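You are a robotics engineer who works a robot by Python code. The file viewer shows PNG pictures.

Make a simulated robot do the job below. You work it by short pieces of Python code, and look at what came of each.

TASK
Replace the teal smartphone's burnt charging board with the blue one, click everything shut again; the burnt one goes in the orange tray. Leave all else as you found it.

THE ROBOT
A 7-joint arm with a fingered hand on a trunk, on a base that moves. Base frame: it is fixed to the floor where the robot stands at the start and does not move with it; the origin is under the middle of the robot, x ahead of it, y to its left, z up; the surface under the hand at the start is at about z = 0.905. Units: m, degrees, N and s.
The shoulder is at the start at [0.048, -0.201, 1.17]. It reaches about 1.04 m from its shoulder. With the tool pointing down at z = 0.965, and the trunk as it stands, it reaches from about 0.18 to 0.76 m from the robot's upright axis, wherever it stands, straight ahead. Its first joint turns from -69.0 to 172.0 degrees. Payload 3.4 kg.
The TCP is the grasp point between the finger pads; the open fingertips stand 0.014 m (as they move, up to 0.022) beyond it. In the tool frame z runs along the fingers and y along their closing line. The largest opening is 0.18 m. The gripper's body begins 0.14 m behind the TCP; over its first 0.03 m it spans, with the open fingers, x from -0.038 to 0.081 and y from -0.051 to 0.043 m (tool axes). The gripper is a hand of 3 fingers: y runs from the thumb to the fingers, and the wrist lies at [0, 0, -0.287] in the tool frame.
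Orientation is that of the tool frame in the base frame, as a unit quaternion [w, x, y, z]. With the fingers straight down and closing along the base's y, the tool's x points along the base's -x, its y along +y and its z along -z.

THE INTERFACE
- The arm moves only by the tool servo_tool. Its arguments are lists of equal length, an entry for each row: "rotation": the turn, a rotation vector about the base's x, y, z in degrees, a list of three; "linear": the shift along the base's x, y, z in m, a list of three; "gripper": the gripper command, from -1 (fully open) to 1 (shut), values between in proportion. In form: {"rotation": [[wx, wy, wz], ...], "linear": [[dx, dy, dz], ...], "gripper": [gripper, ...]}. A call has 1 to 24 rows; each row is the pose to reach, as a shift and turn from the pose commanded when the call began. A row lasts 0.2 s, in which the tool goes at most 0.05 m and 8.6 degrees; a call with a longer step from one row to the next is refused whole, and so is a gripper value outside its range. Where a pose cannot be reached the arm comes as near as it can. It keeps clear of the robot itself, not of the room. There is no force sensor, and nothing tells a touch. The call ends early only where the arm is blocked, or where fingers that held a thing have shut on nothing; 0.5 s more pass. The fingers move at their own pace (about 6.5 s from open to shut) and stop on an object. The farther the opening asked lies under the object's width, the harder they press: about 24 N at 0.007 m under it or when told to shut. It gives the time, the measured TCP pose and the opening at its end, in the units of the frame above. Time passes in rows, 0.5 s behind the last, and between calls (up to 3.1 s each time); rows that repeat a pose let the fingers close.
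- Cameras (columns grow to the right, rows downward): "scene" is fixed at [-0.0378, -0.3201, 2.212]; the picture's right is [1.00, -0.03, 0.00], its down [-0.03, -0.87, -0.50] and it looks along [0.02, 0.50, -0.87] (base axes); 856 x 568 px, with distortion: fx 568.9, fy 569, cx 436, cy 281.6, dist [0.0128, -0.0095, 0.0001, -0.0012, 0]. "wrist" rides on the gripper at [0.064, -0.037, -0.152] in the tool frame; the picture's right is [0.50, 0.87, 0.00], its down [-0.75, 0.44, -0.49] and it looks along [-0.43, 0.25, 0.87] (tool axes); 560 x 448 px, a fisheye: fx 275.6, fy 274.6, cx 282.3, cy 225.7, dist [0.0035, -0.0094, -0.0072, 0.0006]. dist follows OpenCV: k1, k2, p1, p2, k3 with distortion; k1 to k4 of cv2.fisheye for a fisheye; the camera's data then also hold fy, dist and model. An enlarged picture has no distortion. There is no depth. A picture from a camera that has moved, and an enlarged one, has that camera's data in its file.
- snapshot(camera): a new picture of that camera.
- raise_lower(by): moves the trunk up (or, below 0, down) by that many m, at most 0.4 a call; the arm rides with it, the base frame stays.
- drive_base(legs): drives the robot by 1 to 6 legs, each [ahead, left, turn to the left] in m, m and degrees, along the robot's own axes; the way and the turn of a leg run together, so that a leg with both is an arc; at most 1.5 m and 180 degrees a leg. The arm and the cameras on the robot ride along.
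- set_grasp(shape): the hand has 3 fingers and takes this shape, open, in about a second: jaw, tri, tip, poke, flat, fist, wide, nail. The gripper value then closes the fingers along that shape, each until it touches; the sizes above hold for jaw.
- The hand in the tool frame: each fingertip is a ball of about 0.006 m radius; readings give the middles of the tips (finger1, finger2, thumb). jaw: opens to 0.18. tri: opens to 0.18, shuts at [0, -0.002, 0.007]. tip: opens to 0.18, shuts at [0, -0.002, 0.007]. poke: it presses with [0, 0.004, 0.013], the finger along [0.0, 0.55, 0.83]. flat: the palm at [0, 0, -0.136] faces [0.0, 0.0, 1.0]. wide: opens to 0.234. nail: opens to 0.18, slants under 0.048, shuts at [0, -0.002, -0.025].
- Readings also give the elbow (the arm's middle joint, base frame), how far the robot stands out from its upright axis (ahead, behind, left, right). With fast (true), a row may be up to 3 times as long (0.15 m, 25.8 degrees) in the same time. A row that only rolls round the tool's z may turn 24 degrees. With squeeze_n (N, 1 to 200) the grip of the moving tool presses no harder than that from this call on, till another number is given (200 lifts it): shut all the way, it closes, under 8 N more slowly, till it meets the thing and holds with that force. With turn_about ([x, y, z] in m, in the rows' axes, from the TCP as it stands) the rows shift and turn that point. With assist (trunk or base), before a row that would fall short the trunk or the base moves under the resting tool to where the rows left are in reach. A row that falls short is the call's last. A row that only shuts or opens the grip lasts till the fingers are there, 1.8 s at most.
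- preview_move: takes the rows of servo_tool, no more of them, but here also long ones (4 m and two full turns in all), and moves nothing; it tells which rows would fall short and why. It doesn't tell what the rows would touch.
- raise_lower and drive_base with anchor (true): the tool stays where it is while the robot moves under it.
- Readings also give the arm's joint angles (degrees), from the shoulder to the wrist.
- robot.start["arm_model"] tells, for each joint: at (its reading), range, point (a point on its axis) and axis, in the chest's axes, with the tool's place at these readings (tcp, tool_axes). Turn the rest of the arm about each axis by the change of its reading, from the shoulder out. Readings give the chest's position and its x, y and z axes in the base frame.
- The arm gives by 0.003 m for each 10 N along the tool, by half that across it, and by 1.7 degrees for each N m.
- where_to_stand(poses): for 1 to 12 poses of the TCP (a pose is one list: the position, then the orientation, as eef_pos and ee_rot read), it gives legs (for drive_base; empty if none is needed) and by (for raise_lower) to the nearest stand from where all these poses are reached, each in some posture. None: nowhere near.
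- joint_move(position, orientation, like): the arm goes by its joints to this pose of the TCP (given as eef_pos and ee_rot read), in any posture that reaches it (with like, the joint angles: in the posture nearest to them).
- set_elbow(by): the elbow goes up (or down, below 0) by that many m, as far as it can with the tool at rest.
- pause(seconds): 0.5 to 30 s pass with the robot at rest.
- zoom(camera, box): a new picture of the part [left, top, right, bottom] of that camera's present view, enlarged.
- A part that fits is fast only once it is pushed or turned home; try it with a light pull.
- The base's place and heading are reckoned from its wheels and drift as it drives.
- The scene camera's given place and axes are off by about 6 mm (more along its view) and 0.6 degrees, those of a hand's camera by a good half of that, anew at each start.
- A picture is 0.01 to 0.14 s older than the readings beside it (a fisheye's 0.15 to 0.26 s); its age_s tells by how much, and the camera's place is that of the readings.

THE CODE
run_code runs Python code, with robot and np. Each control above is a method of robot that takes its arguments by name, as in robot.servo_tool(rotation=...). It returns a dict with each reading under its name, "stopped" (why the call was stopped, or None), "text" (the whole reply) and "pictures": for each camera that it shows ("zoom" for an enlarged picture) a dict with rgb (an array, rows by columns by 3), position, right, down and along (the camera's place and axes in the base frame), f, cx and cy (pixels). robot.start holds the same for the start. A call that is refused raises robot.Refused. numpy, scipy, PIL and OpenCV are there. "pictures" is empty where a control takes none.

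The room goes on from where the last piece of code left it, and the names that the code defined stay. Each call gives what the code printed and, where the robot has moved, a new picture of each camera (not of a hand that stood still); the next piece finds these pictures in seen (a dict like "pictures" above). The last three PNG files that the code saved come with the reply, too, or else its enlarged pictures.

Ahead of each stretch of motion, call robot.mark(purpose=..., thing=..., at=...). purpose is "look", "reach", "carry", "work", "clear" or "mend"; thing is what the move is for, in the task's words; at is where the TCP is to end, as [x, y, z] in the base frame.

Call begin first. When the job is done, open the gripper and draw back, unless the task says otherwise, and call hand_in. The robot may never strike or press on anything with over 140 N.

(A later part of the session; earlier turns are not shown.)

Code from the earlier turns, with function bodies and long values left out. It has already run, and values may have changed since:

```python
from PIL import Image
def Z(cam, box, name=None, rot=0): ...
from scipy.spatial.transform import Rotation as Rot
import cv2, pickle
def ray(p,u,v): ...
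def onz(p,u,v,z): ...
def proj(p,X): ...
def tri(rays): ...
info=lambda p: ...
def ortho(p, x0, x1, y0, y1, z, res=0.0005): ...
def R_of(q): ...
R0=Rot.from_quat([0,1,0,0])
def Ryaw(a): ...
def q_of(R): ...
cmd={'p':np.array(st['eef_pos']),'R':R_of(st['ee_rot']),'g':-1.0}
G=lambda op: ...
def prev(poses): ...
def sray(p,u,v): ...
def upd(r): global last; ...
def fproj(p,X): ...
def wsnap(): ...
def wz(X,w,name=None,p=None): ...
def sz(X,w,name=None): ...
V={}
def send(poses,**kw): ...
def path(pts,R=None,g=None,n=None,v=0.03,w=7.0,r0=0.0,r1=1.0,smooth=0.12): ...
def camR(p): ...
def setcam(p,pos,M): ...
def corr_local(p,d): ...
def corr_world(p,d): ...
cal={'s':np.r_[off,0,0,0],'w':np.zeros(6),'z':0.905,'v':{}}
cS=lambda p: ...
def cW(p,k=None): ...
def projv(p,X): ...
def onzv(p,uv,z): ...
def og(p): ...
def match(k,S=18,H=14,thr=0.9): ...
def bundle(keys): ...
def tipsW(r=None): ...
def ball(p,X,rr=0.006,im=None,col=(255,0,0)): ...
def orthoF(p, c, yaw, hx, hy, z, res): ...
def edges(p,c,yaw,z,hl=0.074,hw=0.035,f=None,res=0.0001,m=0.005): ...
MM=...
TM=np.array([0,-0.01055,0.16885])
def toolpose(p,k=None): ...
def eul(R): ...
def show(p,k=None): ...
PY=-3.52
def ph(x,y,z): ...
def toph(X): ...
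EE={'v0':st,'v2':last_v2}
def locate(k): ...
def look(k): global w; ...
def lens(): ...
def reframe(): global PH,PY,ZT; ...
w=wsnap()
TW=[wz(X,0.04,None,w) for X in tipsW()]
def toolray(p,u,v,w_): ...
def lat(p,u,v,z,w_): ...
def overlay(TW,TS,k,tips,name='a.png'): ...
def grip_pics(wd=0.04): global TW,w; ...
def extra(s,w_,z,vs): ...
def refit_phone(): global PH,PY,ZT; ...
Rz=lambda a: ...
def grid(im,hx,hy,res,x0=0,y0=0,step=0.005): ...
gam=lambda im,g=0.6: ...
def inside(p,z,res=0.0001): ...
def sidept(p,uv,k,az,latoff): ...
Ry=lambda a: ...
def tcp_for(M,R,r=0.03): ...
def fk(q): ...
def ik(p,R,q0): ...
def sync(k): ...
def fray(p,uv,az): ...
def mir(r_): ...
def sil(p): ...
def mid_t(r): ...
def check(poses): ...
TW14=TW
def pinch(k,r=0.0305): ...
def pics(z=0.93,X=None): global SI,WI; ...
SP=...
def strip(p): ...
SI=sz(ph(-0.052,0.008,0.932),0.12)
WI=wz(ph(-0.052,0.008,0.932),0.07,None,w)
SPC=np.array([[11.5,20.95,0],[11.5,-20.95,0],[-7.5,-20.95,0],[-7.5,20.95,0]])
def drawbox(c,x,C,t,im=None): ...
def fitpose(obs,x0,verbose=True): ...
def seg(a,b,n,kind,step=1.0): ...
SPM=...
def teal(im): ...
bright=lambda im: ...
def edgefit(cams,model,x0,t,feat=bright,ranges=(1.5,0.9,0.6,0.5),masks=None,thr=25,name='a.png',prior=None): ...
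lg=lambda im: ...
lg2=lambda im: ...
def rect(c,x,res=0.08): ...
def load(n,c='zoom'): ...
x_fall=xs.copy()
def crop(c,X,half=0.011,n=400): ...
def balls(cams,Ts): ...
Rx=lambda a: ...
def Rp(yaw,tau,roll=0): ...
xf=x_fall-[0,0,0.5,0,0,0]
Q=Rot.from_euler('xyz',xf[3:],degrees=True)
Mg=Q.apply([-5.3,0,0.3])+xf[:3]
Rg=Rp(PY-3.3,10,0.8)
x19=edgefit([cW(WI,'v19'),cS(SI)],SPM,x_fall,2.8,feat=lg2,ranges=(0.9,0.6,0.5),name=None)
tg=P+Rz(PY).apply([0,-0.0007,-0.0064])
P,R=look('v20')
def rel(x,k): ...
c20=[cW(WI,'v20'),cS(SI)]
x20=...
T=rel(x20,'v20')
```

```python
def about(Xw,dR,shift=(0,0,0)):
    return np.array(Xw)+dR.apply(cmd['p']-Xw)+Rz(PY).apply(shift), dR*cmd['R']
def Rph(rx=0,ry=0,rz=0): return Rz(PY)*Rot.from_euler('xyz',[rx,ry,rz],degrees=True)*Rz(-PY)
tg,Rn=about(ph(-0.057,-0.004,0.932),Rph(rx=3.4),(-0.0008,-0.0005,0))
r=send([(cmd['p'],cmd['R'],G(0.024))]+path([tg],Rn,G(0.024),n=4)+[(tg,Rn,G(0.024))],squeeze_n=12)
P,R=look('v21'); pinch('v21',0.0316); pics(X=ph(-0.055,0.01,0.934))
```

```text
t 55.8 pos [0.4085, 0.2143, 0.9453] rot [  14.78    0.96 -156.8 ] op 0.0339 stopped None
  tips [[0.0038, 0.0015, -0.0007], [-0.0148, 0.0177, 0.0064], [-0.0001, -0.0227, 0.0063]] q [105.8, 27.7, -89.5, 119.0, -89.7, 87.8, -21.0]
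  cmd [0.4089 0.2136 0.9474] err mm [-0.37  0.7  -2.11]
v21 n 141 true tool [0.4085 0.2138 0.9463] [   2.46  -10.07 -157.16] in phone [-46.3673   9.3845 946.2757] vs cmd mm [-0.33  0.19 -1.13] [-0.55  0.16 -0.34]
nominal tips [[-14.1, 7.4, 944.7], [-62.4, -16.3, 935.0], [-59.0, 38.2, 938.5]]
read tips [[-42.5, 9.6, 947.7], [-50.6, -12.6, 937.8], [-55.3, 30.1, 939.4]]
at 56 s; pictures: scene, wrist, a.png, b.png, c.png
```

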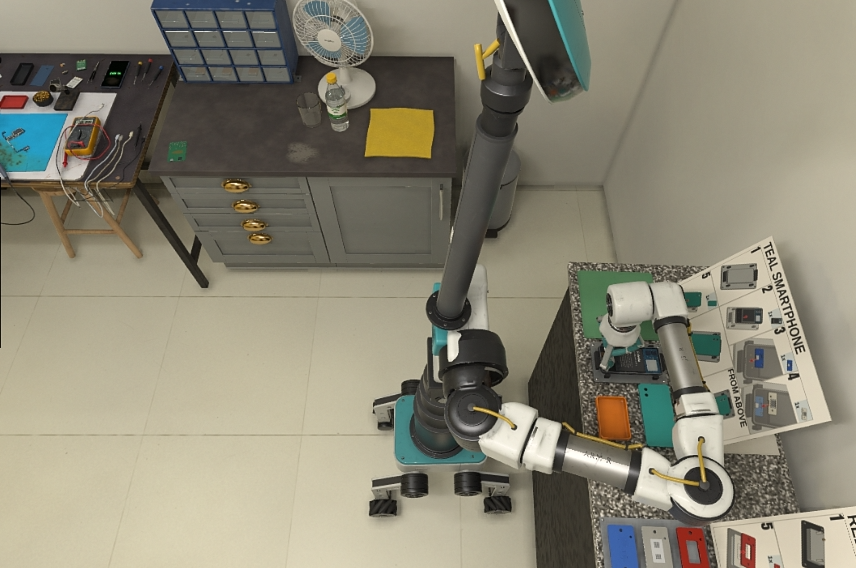

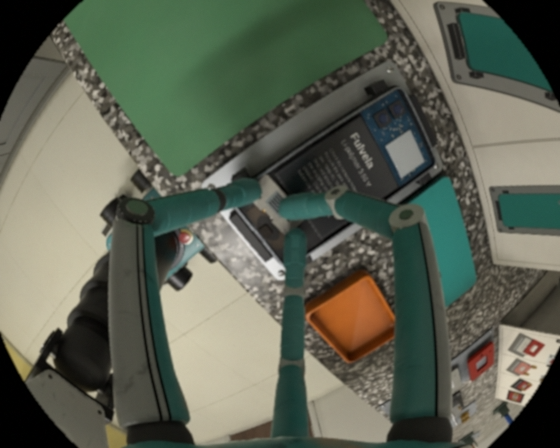

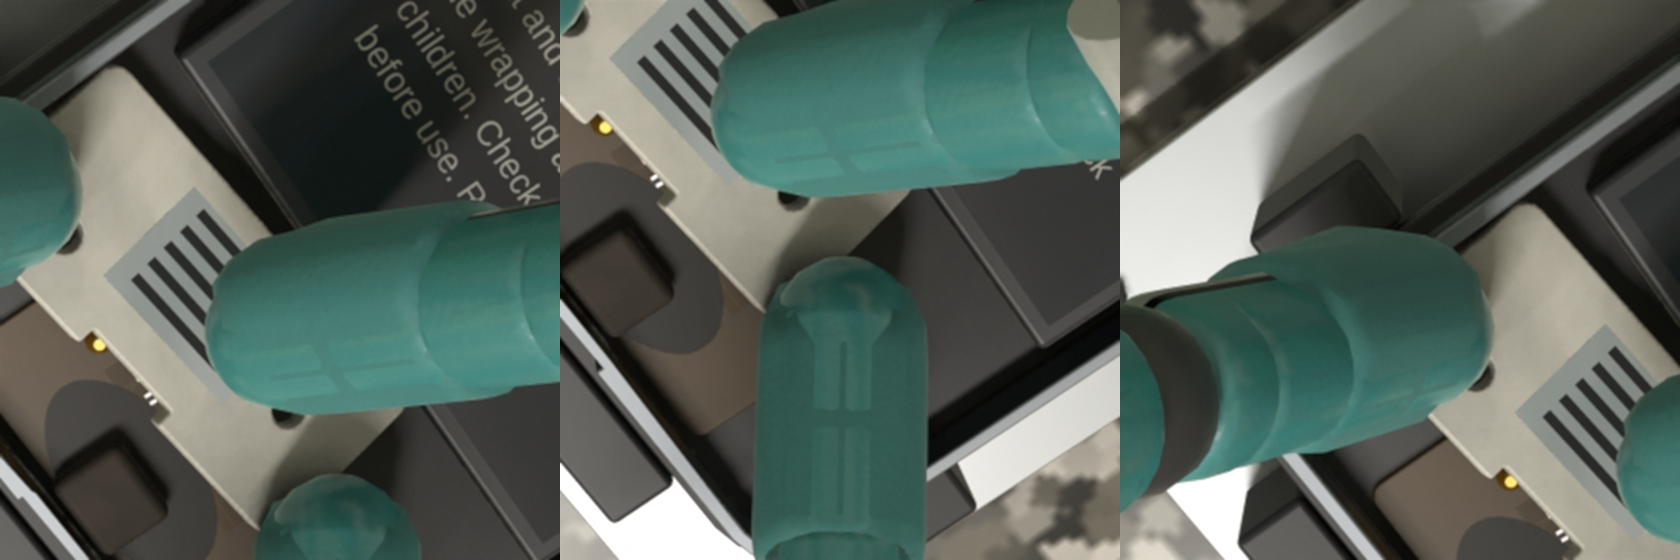

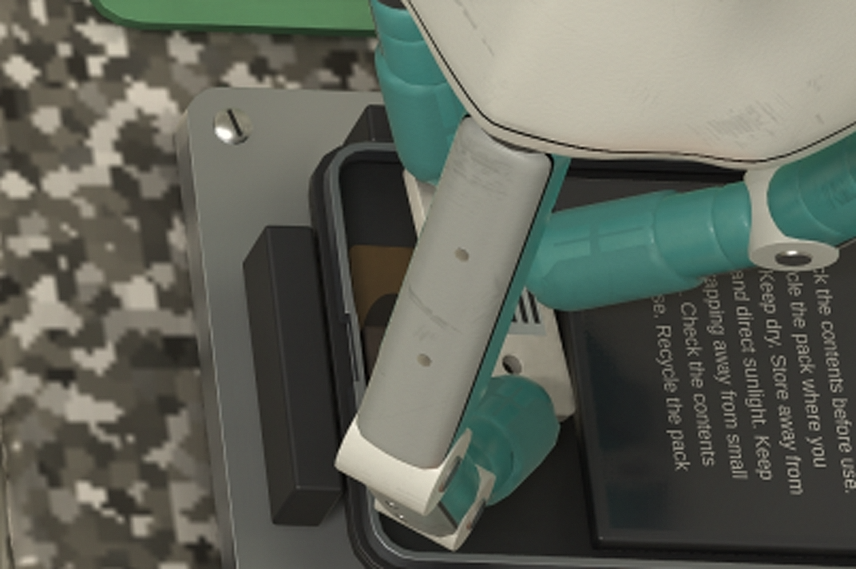

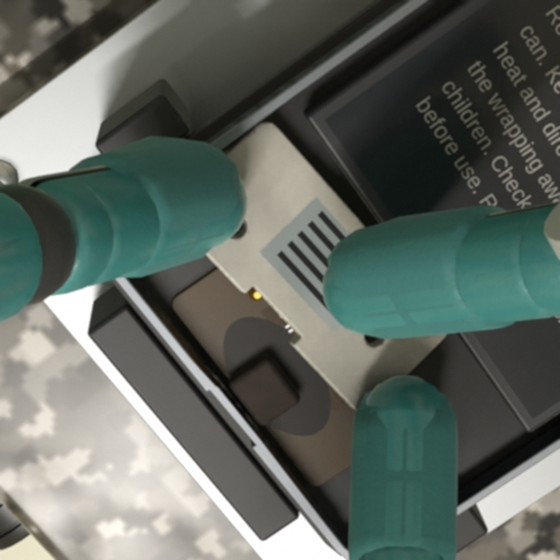

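```python
c21=[cW(WI,'v21'),cS(SI)]
x21=fitpose([(c21[0],SP[k],uv) for k,uv in dict(B=(373,337),g1=(316,198),g4=(262,254),n1=(253,283),n2=(301,332)).items()]+[(c21[1],SP[k],uv) for k,uv in dict(B=(512,364),g2=(543,333)).items()],x20)
x21=edgefit(c21,SPM,x21,2.8,feat=lg2,ranges=(0.9,0.9,0.6,0.5),name=None,masks=[[],[[(470,115),(555,150),(445,470),(335,470)]]])
T=rel(x21,'v21')
Image.fromarray(np.hstack([rect(c,x21) for c in c21])).save('a.png')
Image.fromarray(balls(c21,T[1:])).save('b.png')
Q=Rot.from_euler('xyz',x21[3:],degrees=True); print(np.round(Q.apply(SPC-[0,0,2.8])+x21[:3],1))
```

```text
pose [-50.69  10.71 933.55   2.77  13.07   5.35] rms 0.296 sd [0.05 0.05 0.18 0.83 1.1  0.26] 
 res [ 0.05 -0.28  0.14 -0.27 -0.31 -0.45  0.12  0.41 -0.15  0.55 -0.26 -0.07  0.36  0.19]
pose [-50.79  10.47 933.18   1.05  13.72   5.94] n [67, 28] med 0.046 sd [0.03 0.04 0.06 0.33 0.61 0.11]
tips in part frame [[4.5, -1.4, 16.1], [-3.3, -22.9, 4.4], [-3.8, 20.1, 5.1]]
[[-42.4  32.4 928.1]
 [-38.3  -9.2 927.4]
 [-56.6 -11.1 931.9]
 [-60.8  30.5 932.6]]
at 56 s; pictures: a.png, b.png
```

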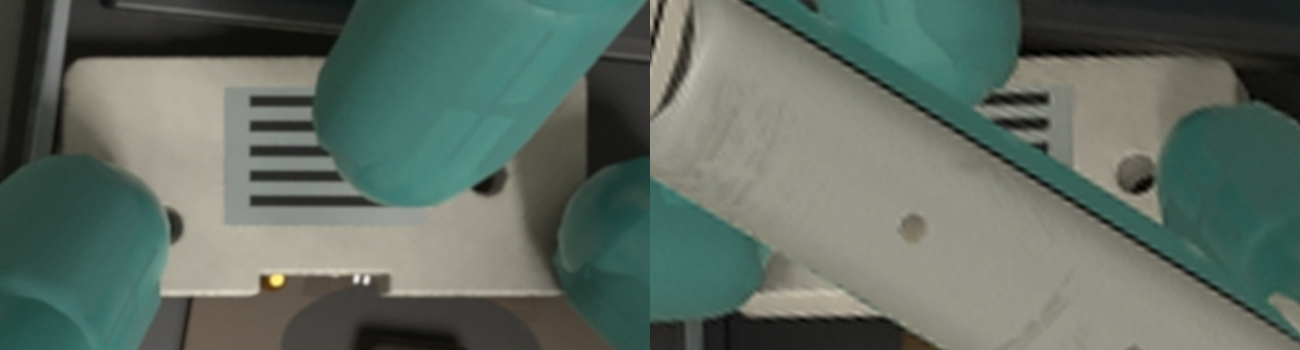

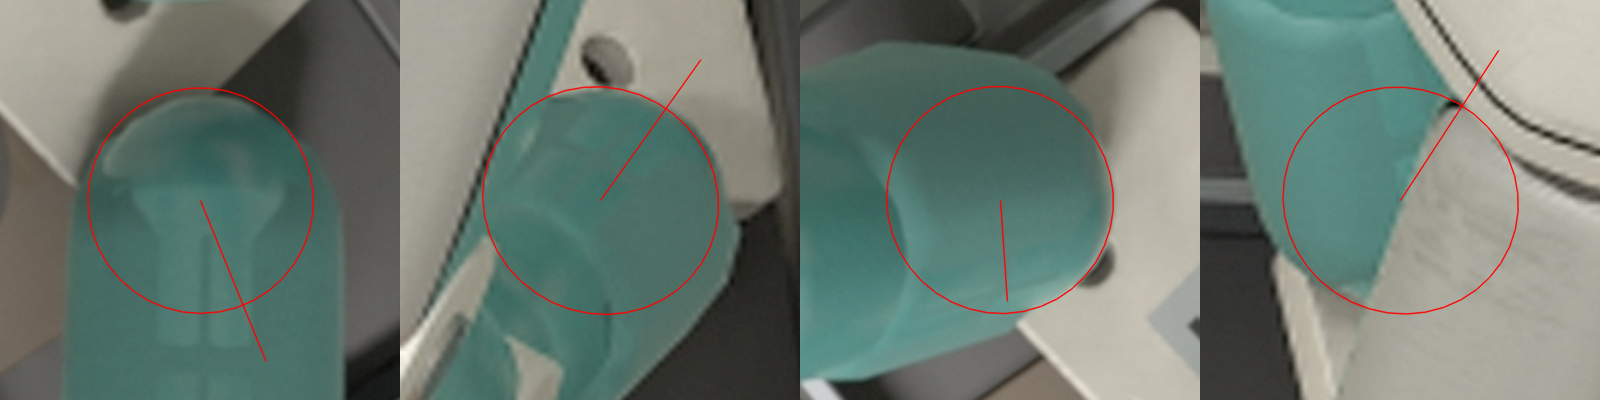

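```python
p0=cmd['p'].copy()
r=send(path([p0+[0,0,0.004],p0+Rz(PY).apply([-0.003,-0.009,0.0055])],n=6,smooth=0.06))
P,R=look('v22'); pinch('v22',0.0316); pics(X=ph(-0.055,0.0,0.938))
```

```text
t 58.0 pos [0.4051, 0.2033, 0.9518] rot [  14.77    1.12 -156.69] op 0.0372 stopped None
  tips [[0.0147, 0.0075, 0.0046], [-0.0189, 0.0162, 0.006], [-0.0002, -0.0245, 0.0069]] q [106.2, 29.2, -88.9, 120.3, -89.0, 88.2, -21.3]
  cmd [0.4053 0.2048 0.9529] err mm [-0.24 -1.49 -1.11]
v22 n 205 true tool [0.405  0.2055 0.952 ] [   2.83  -10.11 -157.09] in phone [-49.4002   0.9207 951.9548] vs cmd mm [-0.33  0.73 -0.95] [-0.18  0.12 -0.27]
nominal tips [[-17.1, -1.0, 950.4], [-65.4, -24.8, 940.5], [-62.0, 29.7, 944.4]]
read tips [[-32.4, 0.8, 950.3], [-58.0, -21.5, 943.0], [-59.1, 23.3, 944.6]]
at 58 s; pictures: scene, wrist, a.png, b.png, c.png
```

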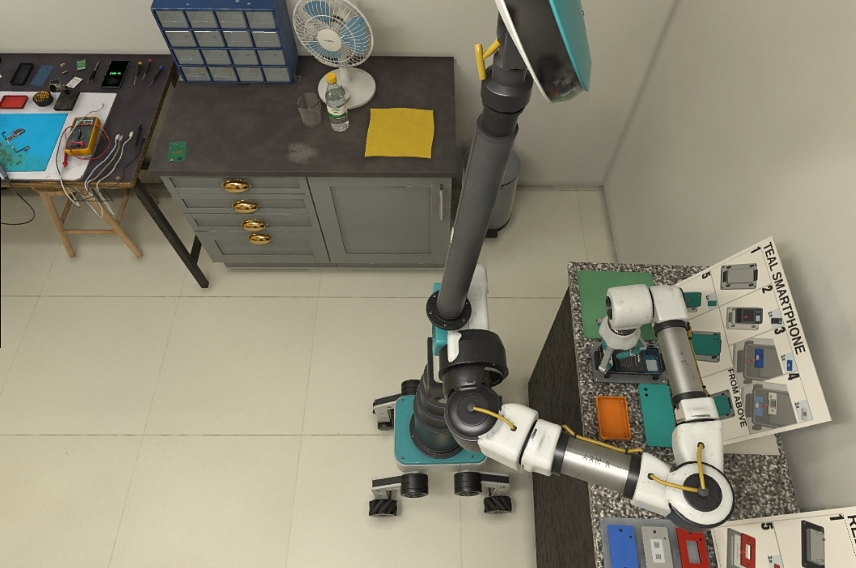

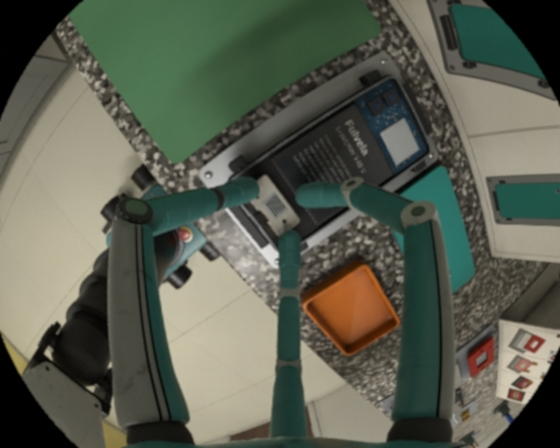

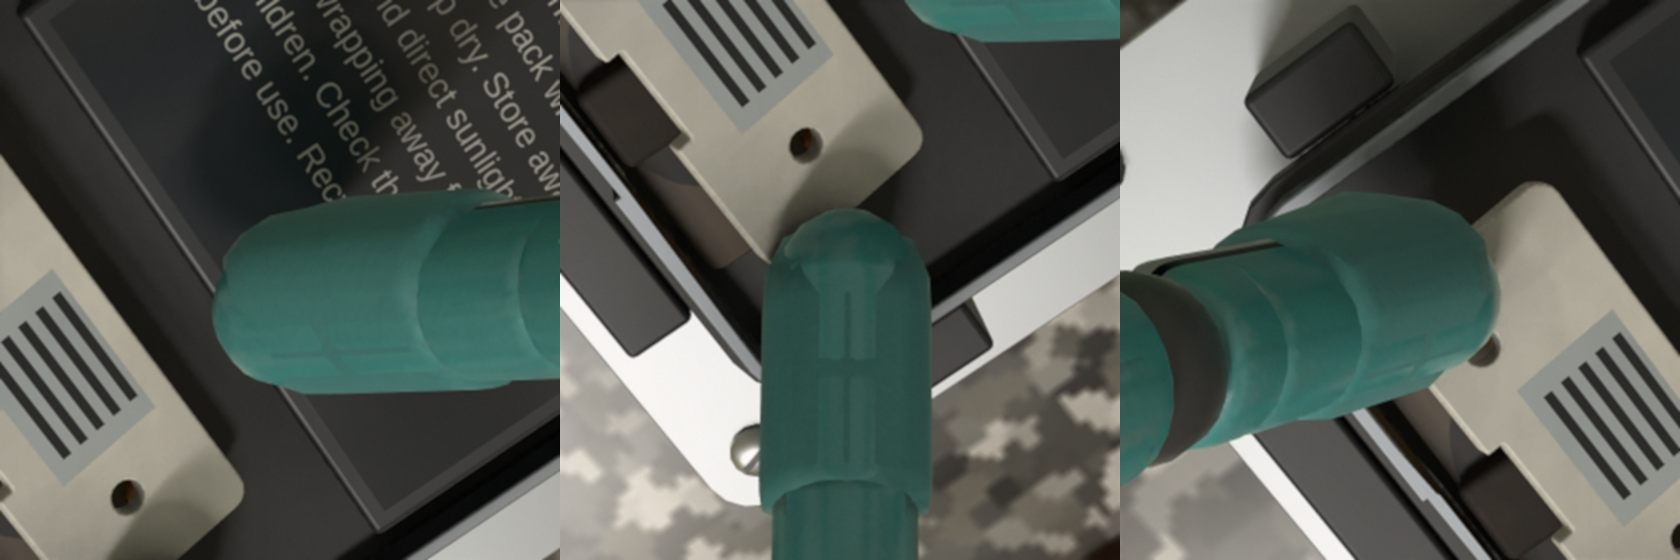

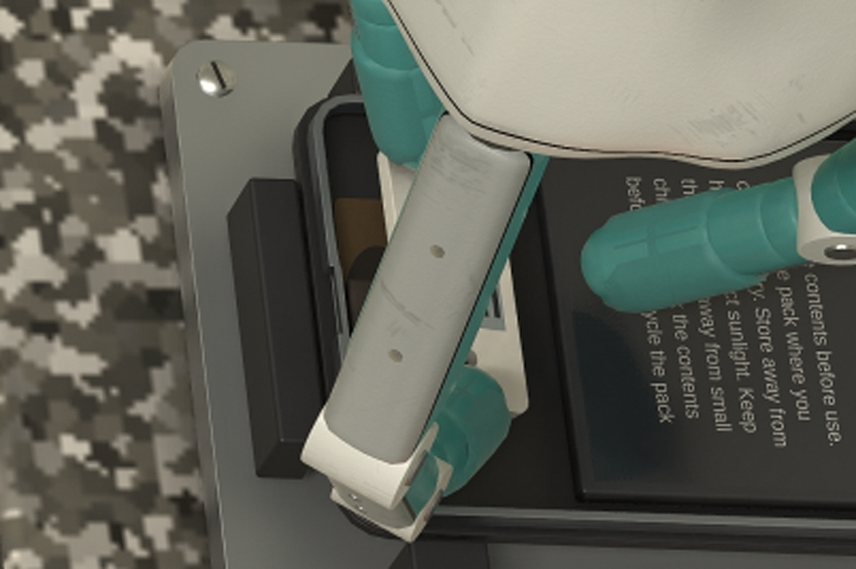

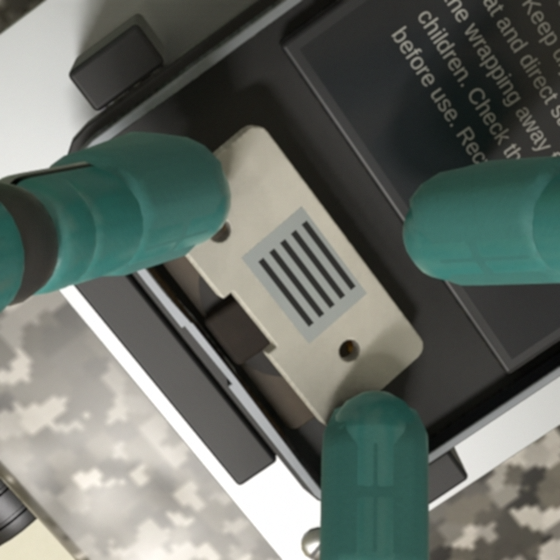

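```python
c22=[cW(WI,'v22'),cS(SI)]
x22=fitpose([(c22[0],SP[k],uv) for k,uv in dict(B=(349.5,350),g1=(301,207),g2=(367,295),g3=(307,342),g4=(243,254),A=(219,231)).items()]+[(c22[1],SP[k],uv) for k,uv in dict(g2=(505,331)).items()],x21+[-5,-9,5,0,0,-4])
x22=edgefit(c22,SPM,x22,2.8,feat=lg2,ranges=(0.9,0.9,0.6,0.5),name=None,masks=[[],[[(445,110),(532,150),(410,470),(300,460)]]])
T=rel(x22,'v22')
Image.fromarray(np.hstack([rect(c,x22) for c in c22])).save('a.png')
Image.fromarray(balls(c22,T[1:])).save('b.png')
Q=Rot.from_euler('xyz',x22[3:],degrees=True); print(np.round(Q.apply(SPC-[0,0,2.8])+x22[:3],1))
```

```text
pose [-56.22   2.37 936.89   1.9   10.46   1.09] rms 0.175 sd [0.05 0.07 0.26 0.8  1.51 0.22] 
 res [-0.02  0.06  0.25 -0.05  0.09 -0.18  0.1   0.04 -0.32  0.35  0.02 -0.25 -0.11 -0.02]
pose [-56.16   2.64 937.95   2.25  15.4    1.58] n [100, 33] med 0.046 sd [0.02 0.04 0.06 0.31 0.41 0.1 ]
tips in part frame [[19.6, -1.7, 18.3], [-3.7, -23.9, 5.2], [-4.1, 20.9, 4.9]]
[[-46.2  24.  933. ]
 [-45.5 -17.9 931.4]
 [-63.8 -18.4 936.4]
 [-64.5  23.5 938. ]]
at 58 s; pictures: a.png, b.png
```

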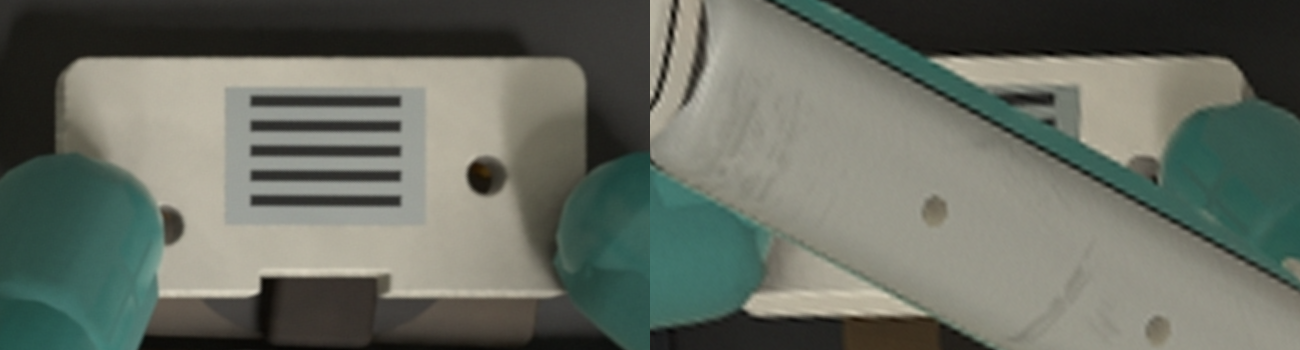

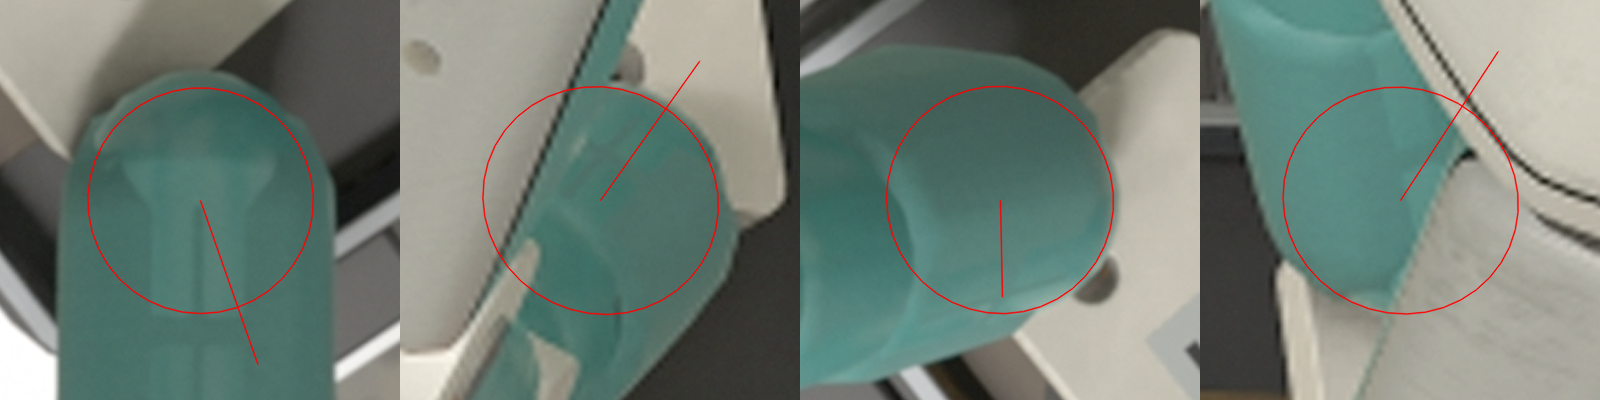

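```python
p0=cmd['p'].copy()
r=send(path([p0+Rz(PY).apply([0.001,-0.0026,0])],n=6))
P,R=look('v23'); pinch('v23',0.0316); pics(X=ph(-0.055,0.0,0.938))
c23=[cW(WI,'v23'),cS(SI)]
def carry(x,k0,k1):
    P0,Ra=toolpose(V[k0][0],k0); P1,Rb_=toolpose(V[k1][0],k1); D=Rb_*Ra.inv()
    return np.r_[toph(P1+D.apply(ph(*(x[:3]/1000))-P0))*1000,(Rz(-PY)*D*Rz(PY)*Rot.from_euler('xyz',x[3:],degrees=True)).as_euler('xyz',degrees=True)]
x23=edgefit(c23,SPM,carry(x22,'v22','v23'),2.8,feat=lg2,ranges=(0.9,0.9,0.6,0.5),name=None,masks=[[],[[(445,110),(542,160),(420,480),(300,470)]]])
T=rel(x23,'v23')
```

```text
t 59.4 pos [0.4066, 0.2009, 0.9514] rot [  14.77    1.12 -156.69] op 0.0373 stopped None
  tips [[0.0147, 0.0075, 0.0046], [-0.0189, 0.0162, 0.006], [-0.0002, -0.0245, 0.0069]] q [106.1, 29.7, -89.0, 120.5, -89.1, 88.2, -21.7]
  cmd [0.4062 0.2021 0.9529] err mm [ 0.42 -1.24 -1.51]
v23 n 218 true tool [0.4061 0.2022 0.9512] [   2.83  -10.11 -157.08] in phone [-48.134   -2.3649 951.2414] vs cmd mm [-0.11  0.03 -1.66] [-0.18  0.12 -0.26]
nominal tips [[-15.9, -4.3, 949.7], [-64.2, -28.0, 939.8], [-60.8, 26.4, 943.6]]
read tips [[-31.1, -2.4, 949.5], [-56.7, -24.8, 942.3], [-57.8, 20.0, 943.9]]
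pose [-54.95  -0.75 937.21   2.25  12.97   1.41] n [100, 29] med 0.011 sd [0.02 0.04 0.07 0.29 0.48 0.09]
tips in part frame [[20.4, -1.6, 17.4], [-3.4, -23.8, 5.4], [-3.8, 21.0, 5.1]]
at 59 s; pictures: scene, wrist, a.png, b.png, c.png
```

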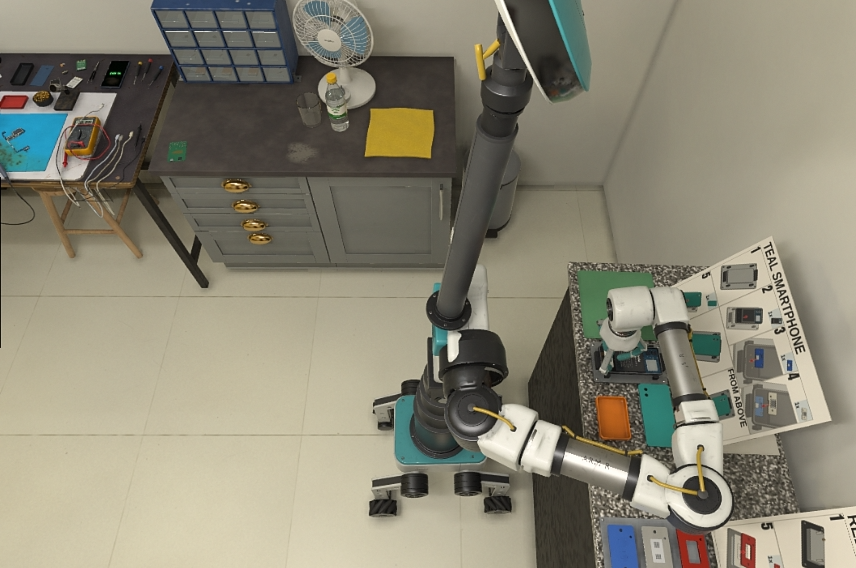

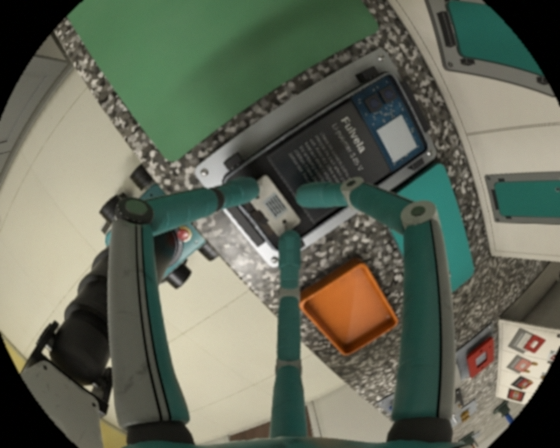

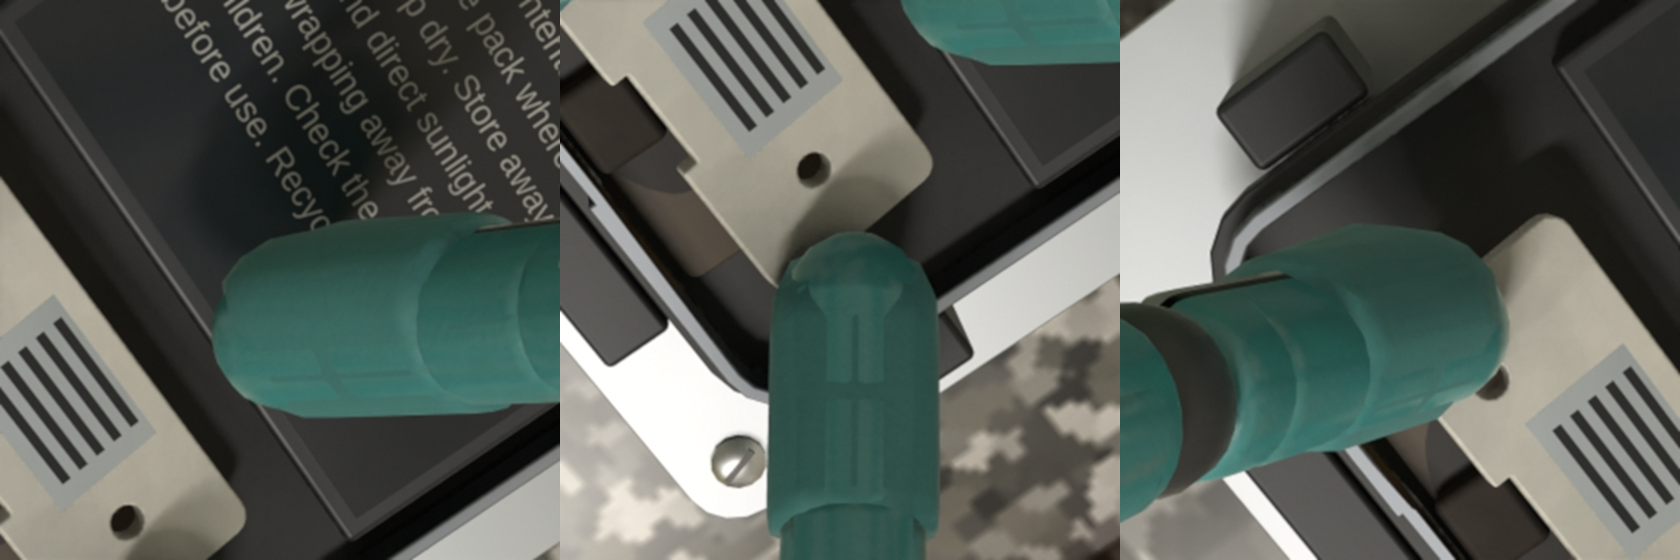

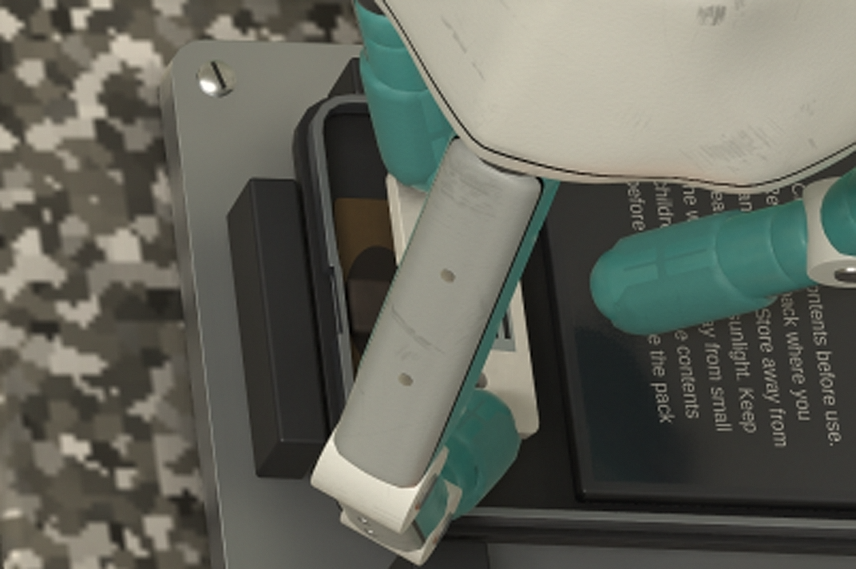

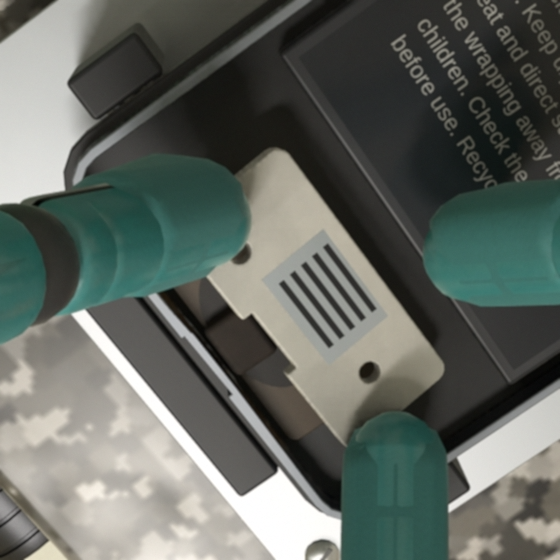

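```python
def hand_for(xd,x,k):
    P0,Ra=toolpose(V[k][0],k); D=Rz(PY)*Rot.from_euler('xyz',xd[3:],degrees=True)*Rot.from_euler('xyz',x[3:],degrees=True).inv()*Rz(-PY)
    return ph(*(np.array(xd[:3])/1000))+D.apply(P0-ph(*(np.array(x[:3])/1000))), D*Ra
sync('v23')
tg,Rn=hand_for([-50,108,911.4,0,1,0],x23,'v23')
robot.mark(purpose='carry',thing="speaker plate over the charging board",at=tg.tolist())
p1=cmd['p']+[0,0.003,0.008]; p2=np.r_[tg[0]-0.001,tg[1]-0.028,tg[2]+0.032]
r=send(path([p1,p2,tg+[0,0,0.008],tg],Rn,n=13,r1=0.8,smooth=0.04))
P,R=look('v24'); pinch('v24',0.0316); pics(X=ph(-0.05,0.108,0.911))
```

```text
t 62.3 pos [0.4144, 0.3086, 0.9262] rot [  30.41   -5.63 -154.93] op 0.0373 stopped None
  tips [[0.0147, 0.0075, 0.0046], [-0.0189, 0.0162, 0.006], [-0.0002, -0.0245, 0.0069]] q [108.1, 7.5, -93.6, 113.8, -100.6, 89.3, -5.8]
  cmd [0.4144 0.311  0.9266] err mm [-0.04 -2.44 -0.39]
v24 n 210 true tool [0.4142 0.3097 0.928 ] [   0.25  -22.09 -157.56] in phone [-46.4874 105.4711 927.9972] vs cmd mm [-0.28 -1.33  1.41] [ 0.49 -0.11  0.42]
nominal tips [[-14.6, 103.2, 933.3], [-60.2, 79.6, 914.2], [-56.8, 134.2, 917.1]]
read tips [[-29.5, 105.2, 929.9], [-53.4, 82.9, 918.1], [-54.1, 127.7, 918.1]]
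at 62 s; pictures: scene, wrist, a.png, b.png, c.png
```

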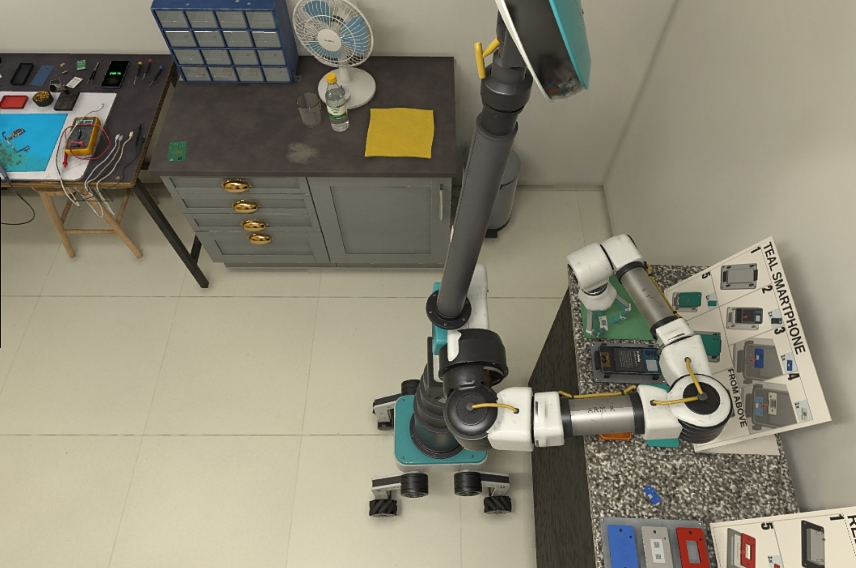

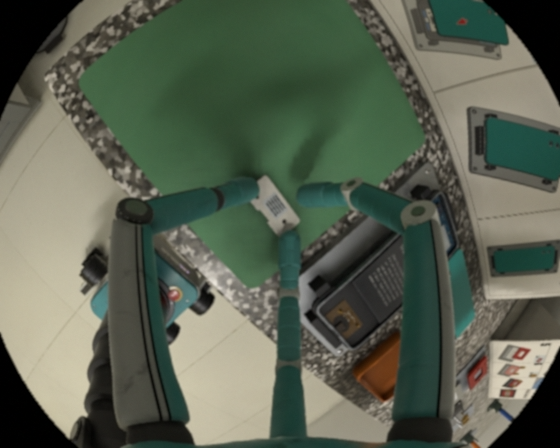

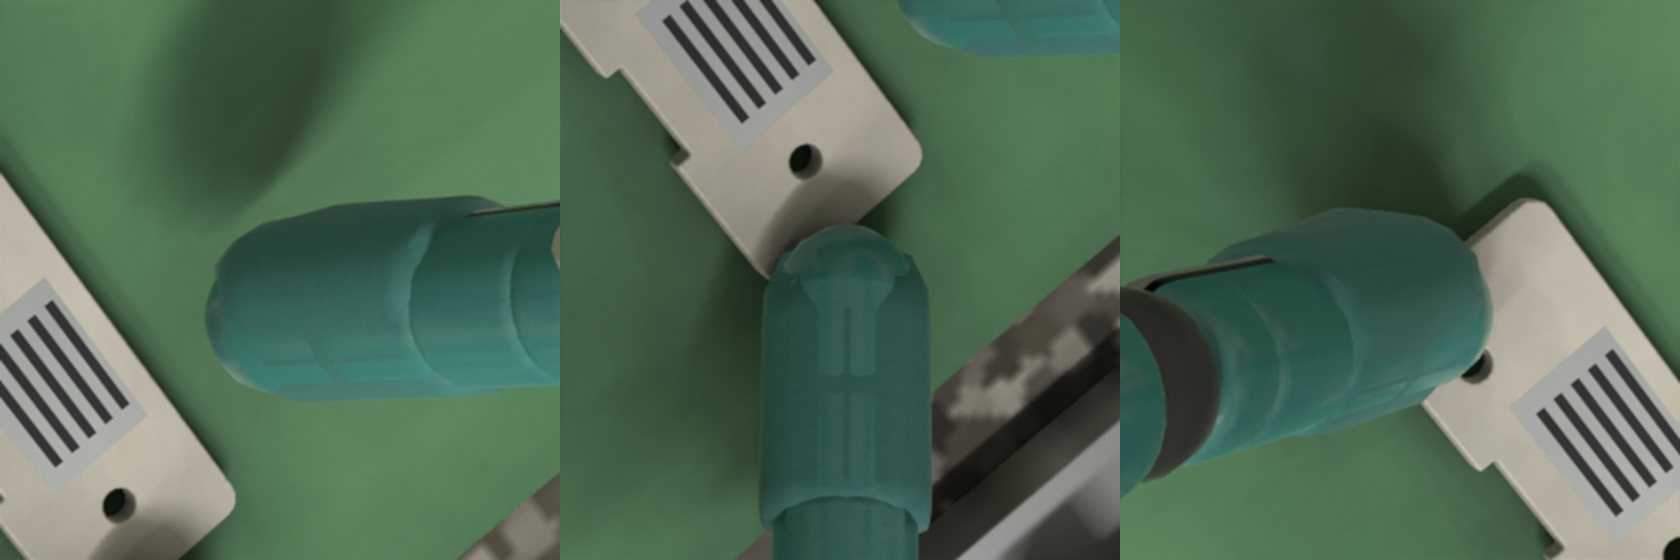

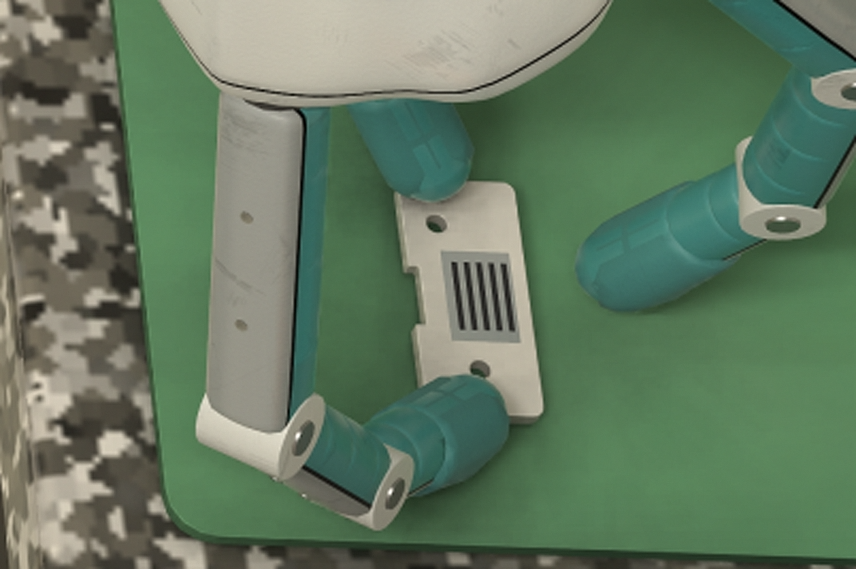

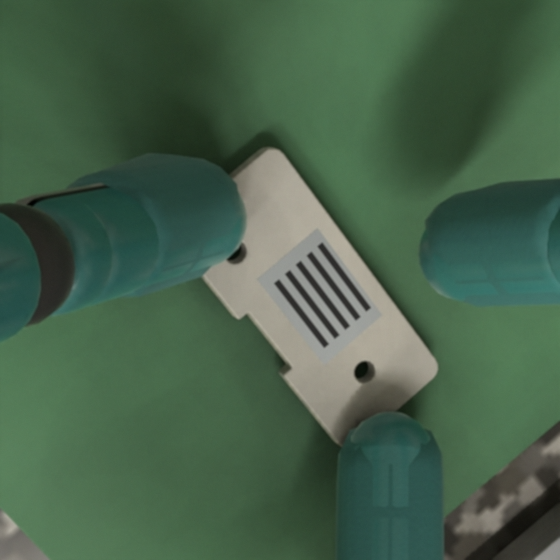

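```python
def teal(im):
    im=im.astype(float); s=im.sum(-1)+20
    m=(((im[...,1]-im[...,0])/s>0.09)&(im[...,1]>=im[...,2]-8)&((im[...,2]-im[...,0])>0.6*(im[...,1]-im[...,0])))
    return cv2.dilate(cv2.morphologyEx(m.astype(np.uint8),cv2.MORPH_OPEN,np.ones((5,5))),np.ones((7,7)))>0
lgr=lambda im: 100*np.log(im[...,0].astype(float)+5)
c24=[cW(WI,'v24'),cS(SI)]
x24=edgefit(c24,SPM,carry(x23,'v23','v24'),2.8,feat=lgr,ranges=(0.9,0.9,0.6,0.5),name=None)
T=rel(x24,'v24')
Image.fromarray(balls(c24,T[1:])).save('a.png')
SB=Z('scene',[588,342,636,378]); WB=wz(ph(-0.057,0,0.928),0.07,None,w)
Image.fromarray(np.hstack([gam(WB['rgb'],0.7),gam(SB['rgb'][:560],0.7)])).save('b.png')
Image.fromarray(np.vstack([np.hstack([inside(cW(WB,'v24'),z),inside(cS(SB),z)]) for z in (0.928,0.932)])).save('c.png')
print(toph(cW(WB,'v24')['position']))
```

```text
pose [-50.15 106.65 912.45   0.18   3.51   0.35] n [101, 99] med 0.047 sd [0.02 0.03 0.06 0.21 0.39 0.08]
tips in part frame [[19.6, -1.6, 18.7], [-3.7, -23.7, 5.5], [-4.1, 21.1, 5.4]]
[-0.0656  0.1657  1.0866]
at 62 s; pictures: a.png, b.png, c.png
```

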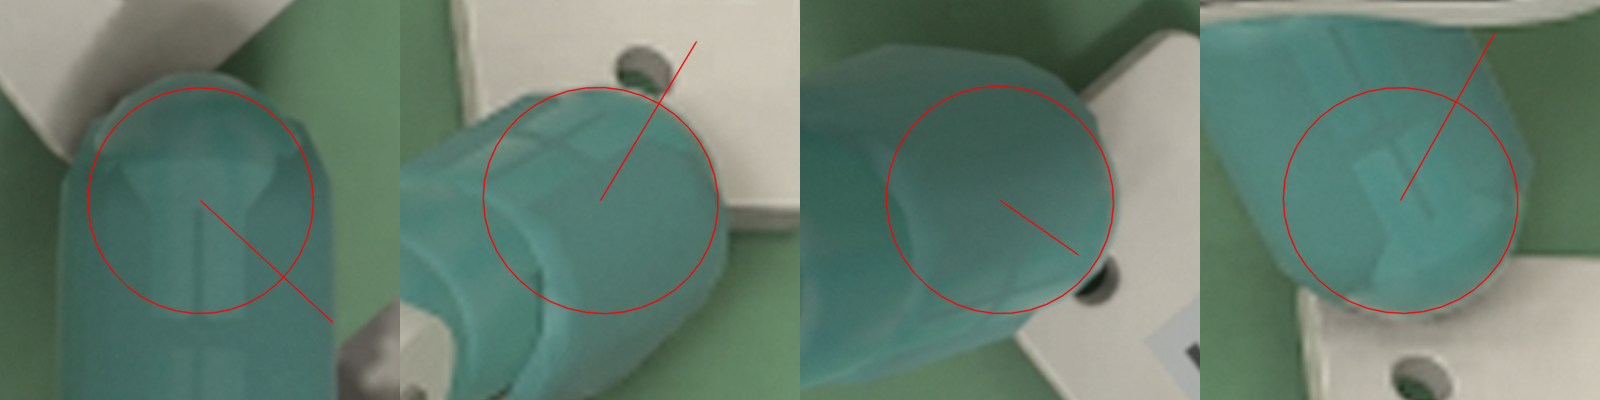

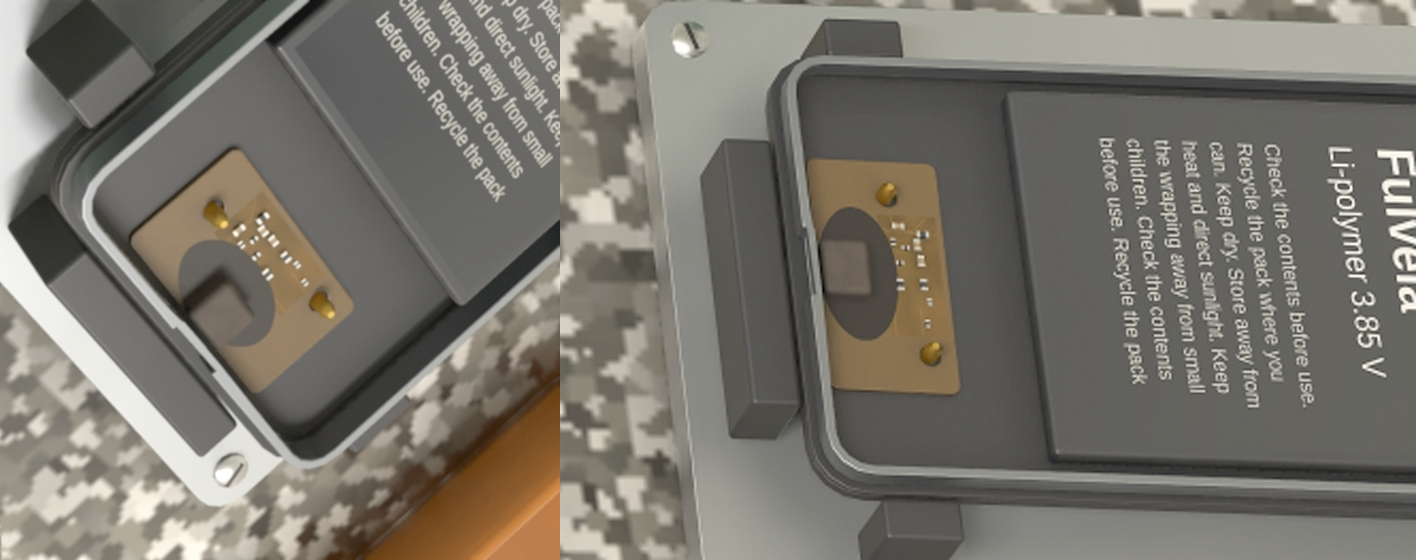

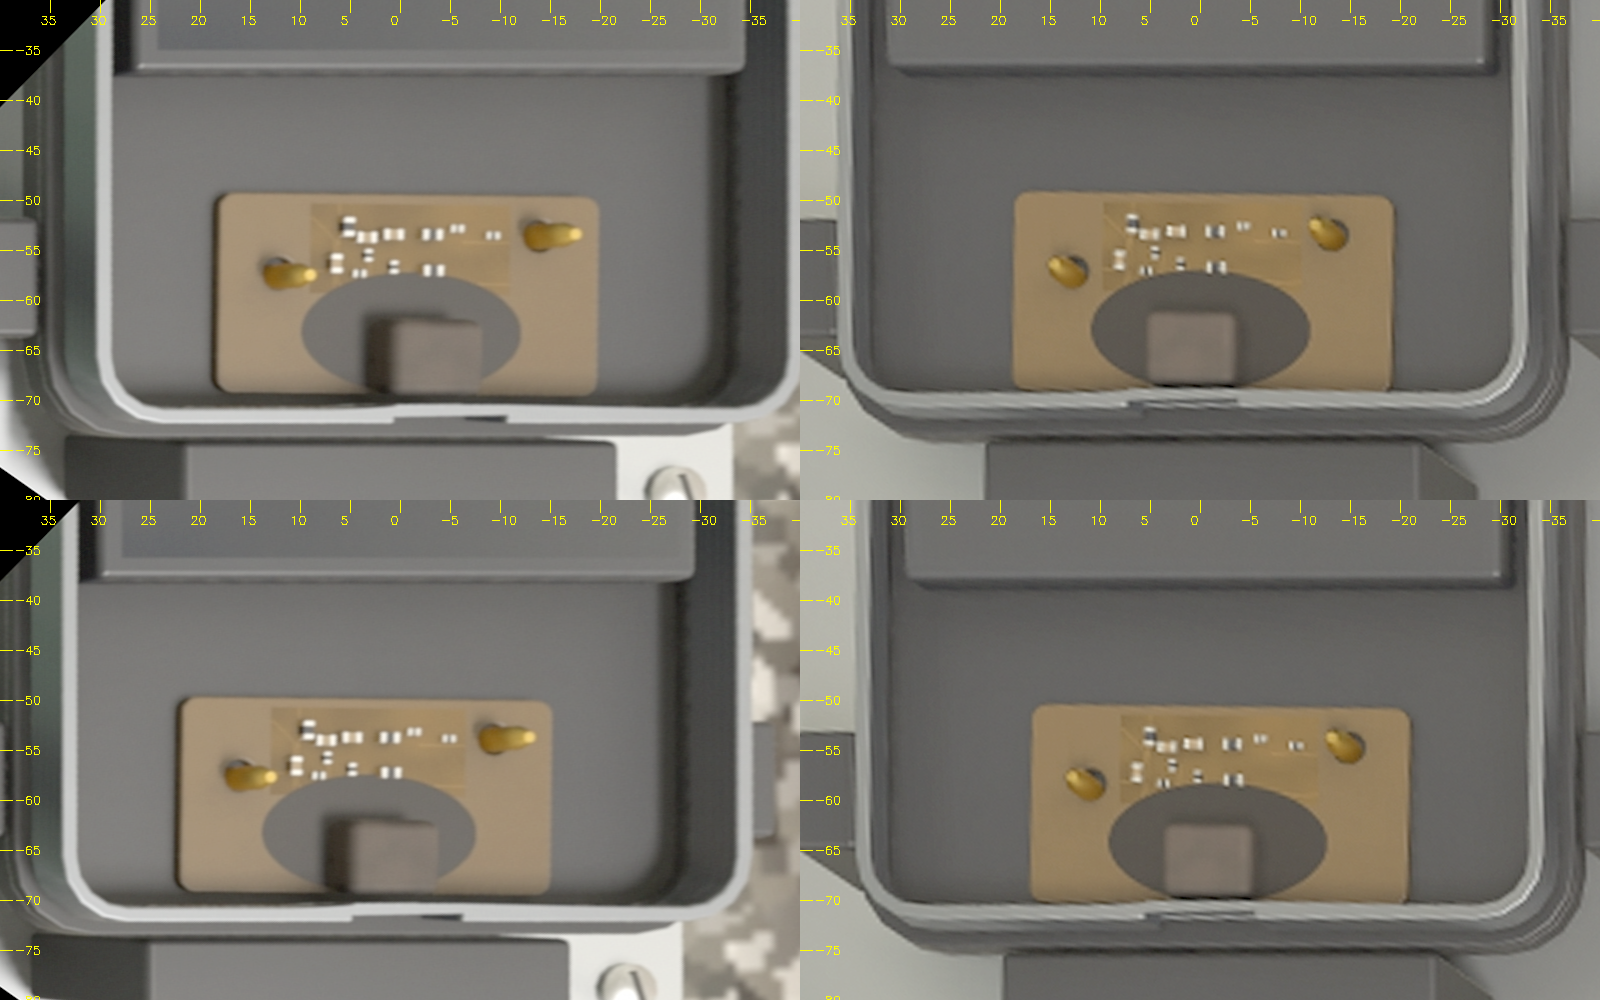

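```python
sync('v24')
tg,Rn=about(ph(-0.054,0.106,0.915),Rph(rx=-2.5),(0,0.0008,-0.0015))
p1=cmd['p']+[0,0,-0.0013]
r=send([(p1,cmd['R'],cmd['g'])]*2)
robot.mark(purpose='clear',thing="speaker plate over the charging board",at=(tg+[0,0,0.03]).tolist())
r=send(path([tg],Rn,G(0.049),n=4))
P,R=look('v25'); pinch('v25',0.0305); pics(X=ph(-0.05,0.108,0.911))
c25=[cW(WI,'v25'),cS(SI)]; TW25=TW
x25=edgefit(c25,SPM,x24-[0,0,1.3,0,3.5,0],2.8,feat=lgr,ranges=(0.9,0.9,0.9,0.6,0.5),name=None)
T=rel(x25,'v25')
def handview(p,Xt,half=0.012): return crop(corr_local(setcam(p,-MM@TM,MM),cal['w']),np.array(Xt),half)
def hv(p,Xt): return ball(handview(p,Xt),np.array(Xt),0.0062)
nomT=lambda r_: np.array([[0.866*r_,0.5*r_,0.007],[-0.866*r_,0.5*r_,0.007],[0,-r_,0.007]])
Image.fromarray(np.vstack([np.hstack([hv(p,X) for p,X in zip(ps,nomT(0.0305))]) for ps in (TW14,[load(295),load(296),load(297)],TW25)])).save('a.png')
```

```text
t 63.3 pos [0.4142, 0.3089, 0.9259] rot [  30.41   -5.47 -154.94] op 0.0361 stopped None
  tips [[0.01, 0.0062, 0.0033], [-0.018, 0.0158, 0.0053], [0.0, -0.0247, 0.0058]] q [108.0, 7.5, -93.6, 113.7, -100.6, 89.2, -5.8]
  cmd [0.4142 0.3097 0.9267] err mm [ 0.04 -0.81 -0.8 ]
t 64.6 pos [0.414, 0.3116, 0.9279] rot [  29.05   -9.31 -154.41] op 0.049 stopped None
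  tips [[0.0274, 0.0151, 0.0071], [-0.0257, 0.0145, 0.0076], [-0.0007, -0.0299, 0.0068]] q [108.5, 5.5, -94.0, 111.4, -99.2, 91.1, -7.1]
  cmd [0.4142 0.3111 0.9265] err mm [-0.24  0.53  1.39]
v25 n 171 true tool [0.4141 0.3107 0.9278] [  -2.38  -21.78 -157.55] in phone [-46.6545 106.4737 927.8092] vs cmd mm [-0.19 -0.35  1.3 ] [-0.14  0.16  0.  ]
nominal tips [[-15.8, 104.5, 932.7], [-59.8, 80.9, 915.4], [-56.5, 133.6, 915.8]]
read tips [[-15.0, 105.1, 932.9], [-59.3, 81.9, 915.0], [-56.9, 132.8, 915.9]]
pose [-50.52 106.94 912.02  -0.05   1.67  -1.89] n [115, 112] med 0.049 sd [0.02 0.02 0.05 0.15 0.38 0.07]
tips in part frame [[34.9, -0.7, 21.9], [-8.0, -25.3, 2.7], [-7.4, 25.6, 3.7]]
at 65 s; pictures: scene, wrist, b.png, c.png, a.png
```

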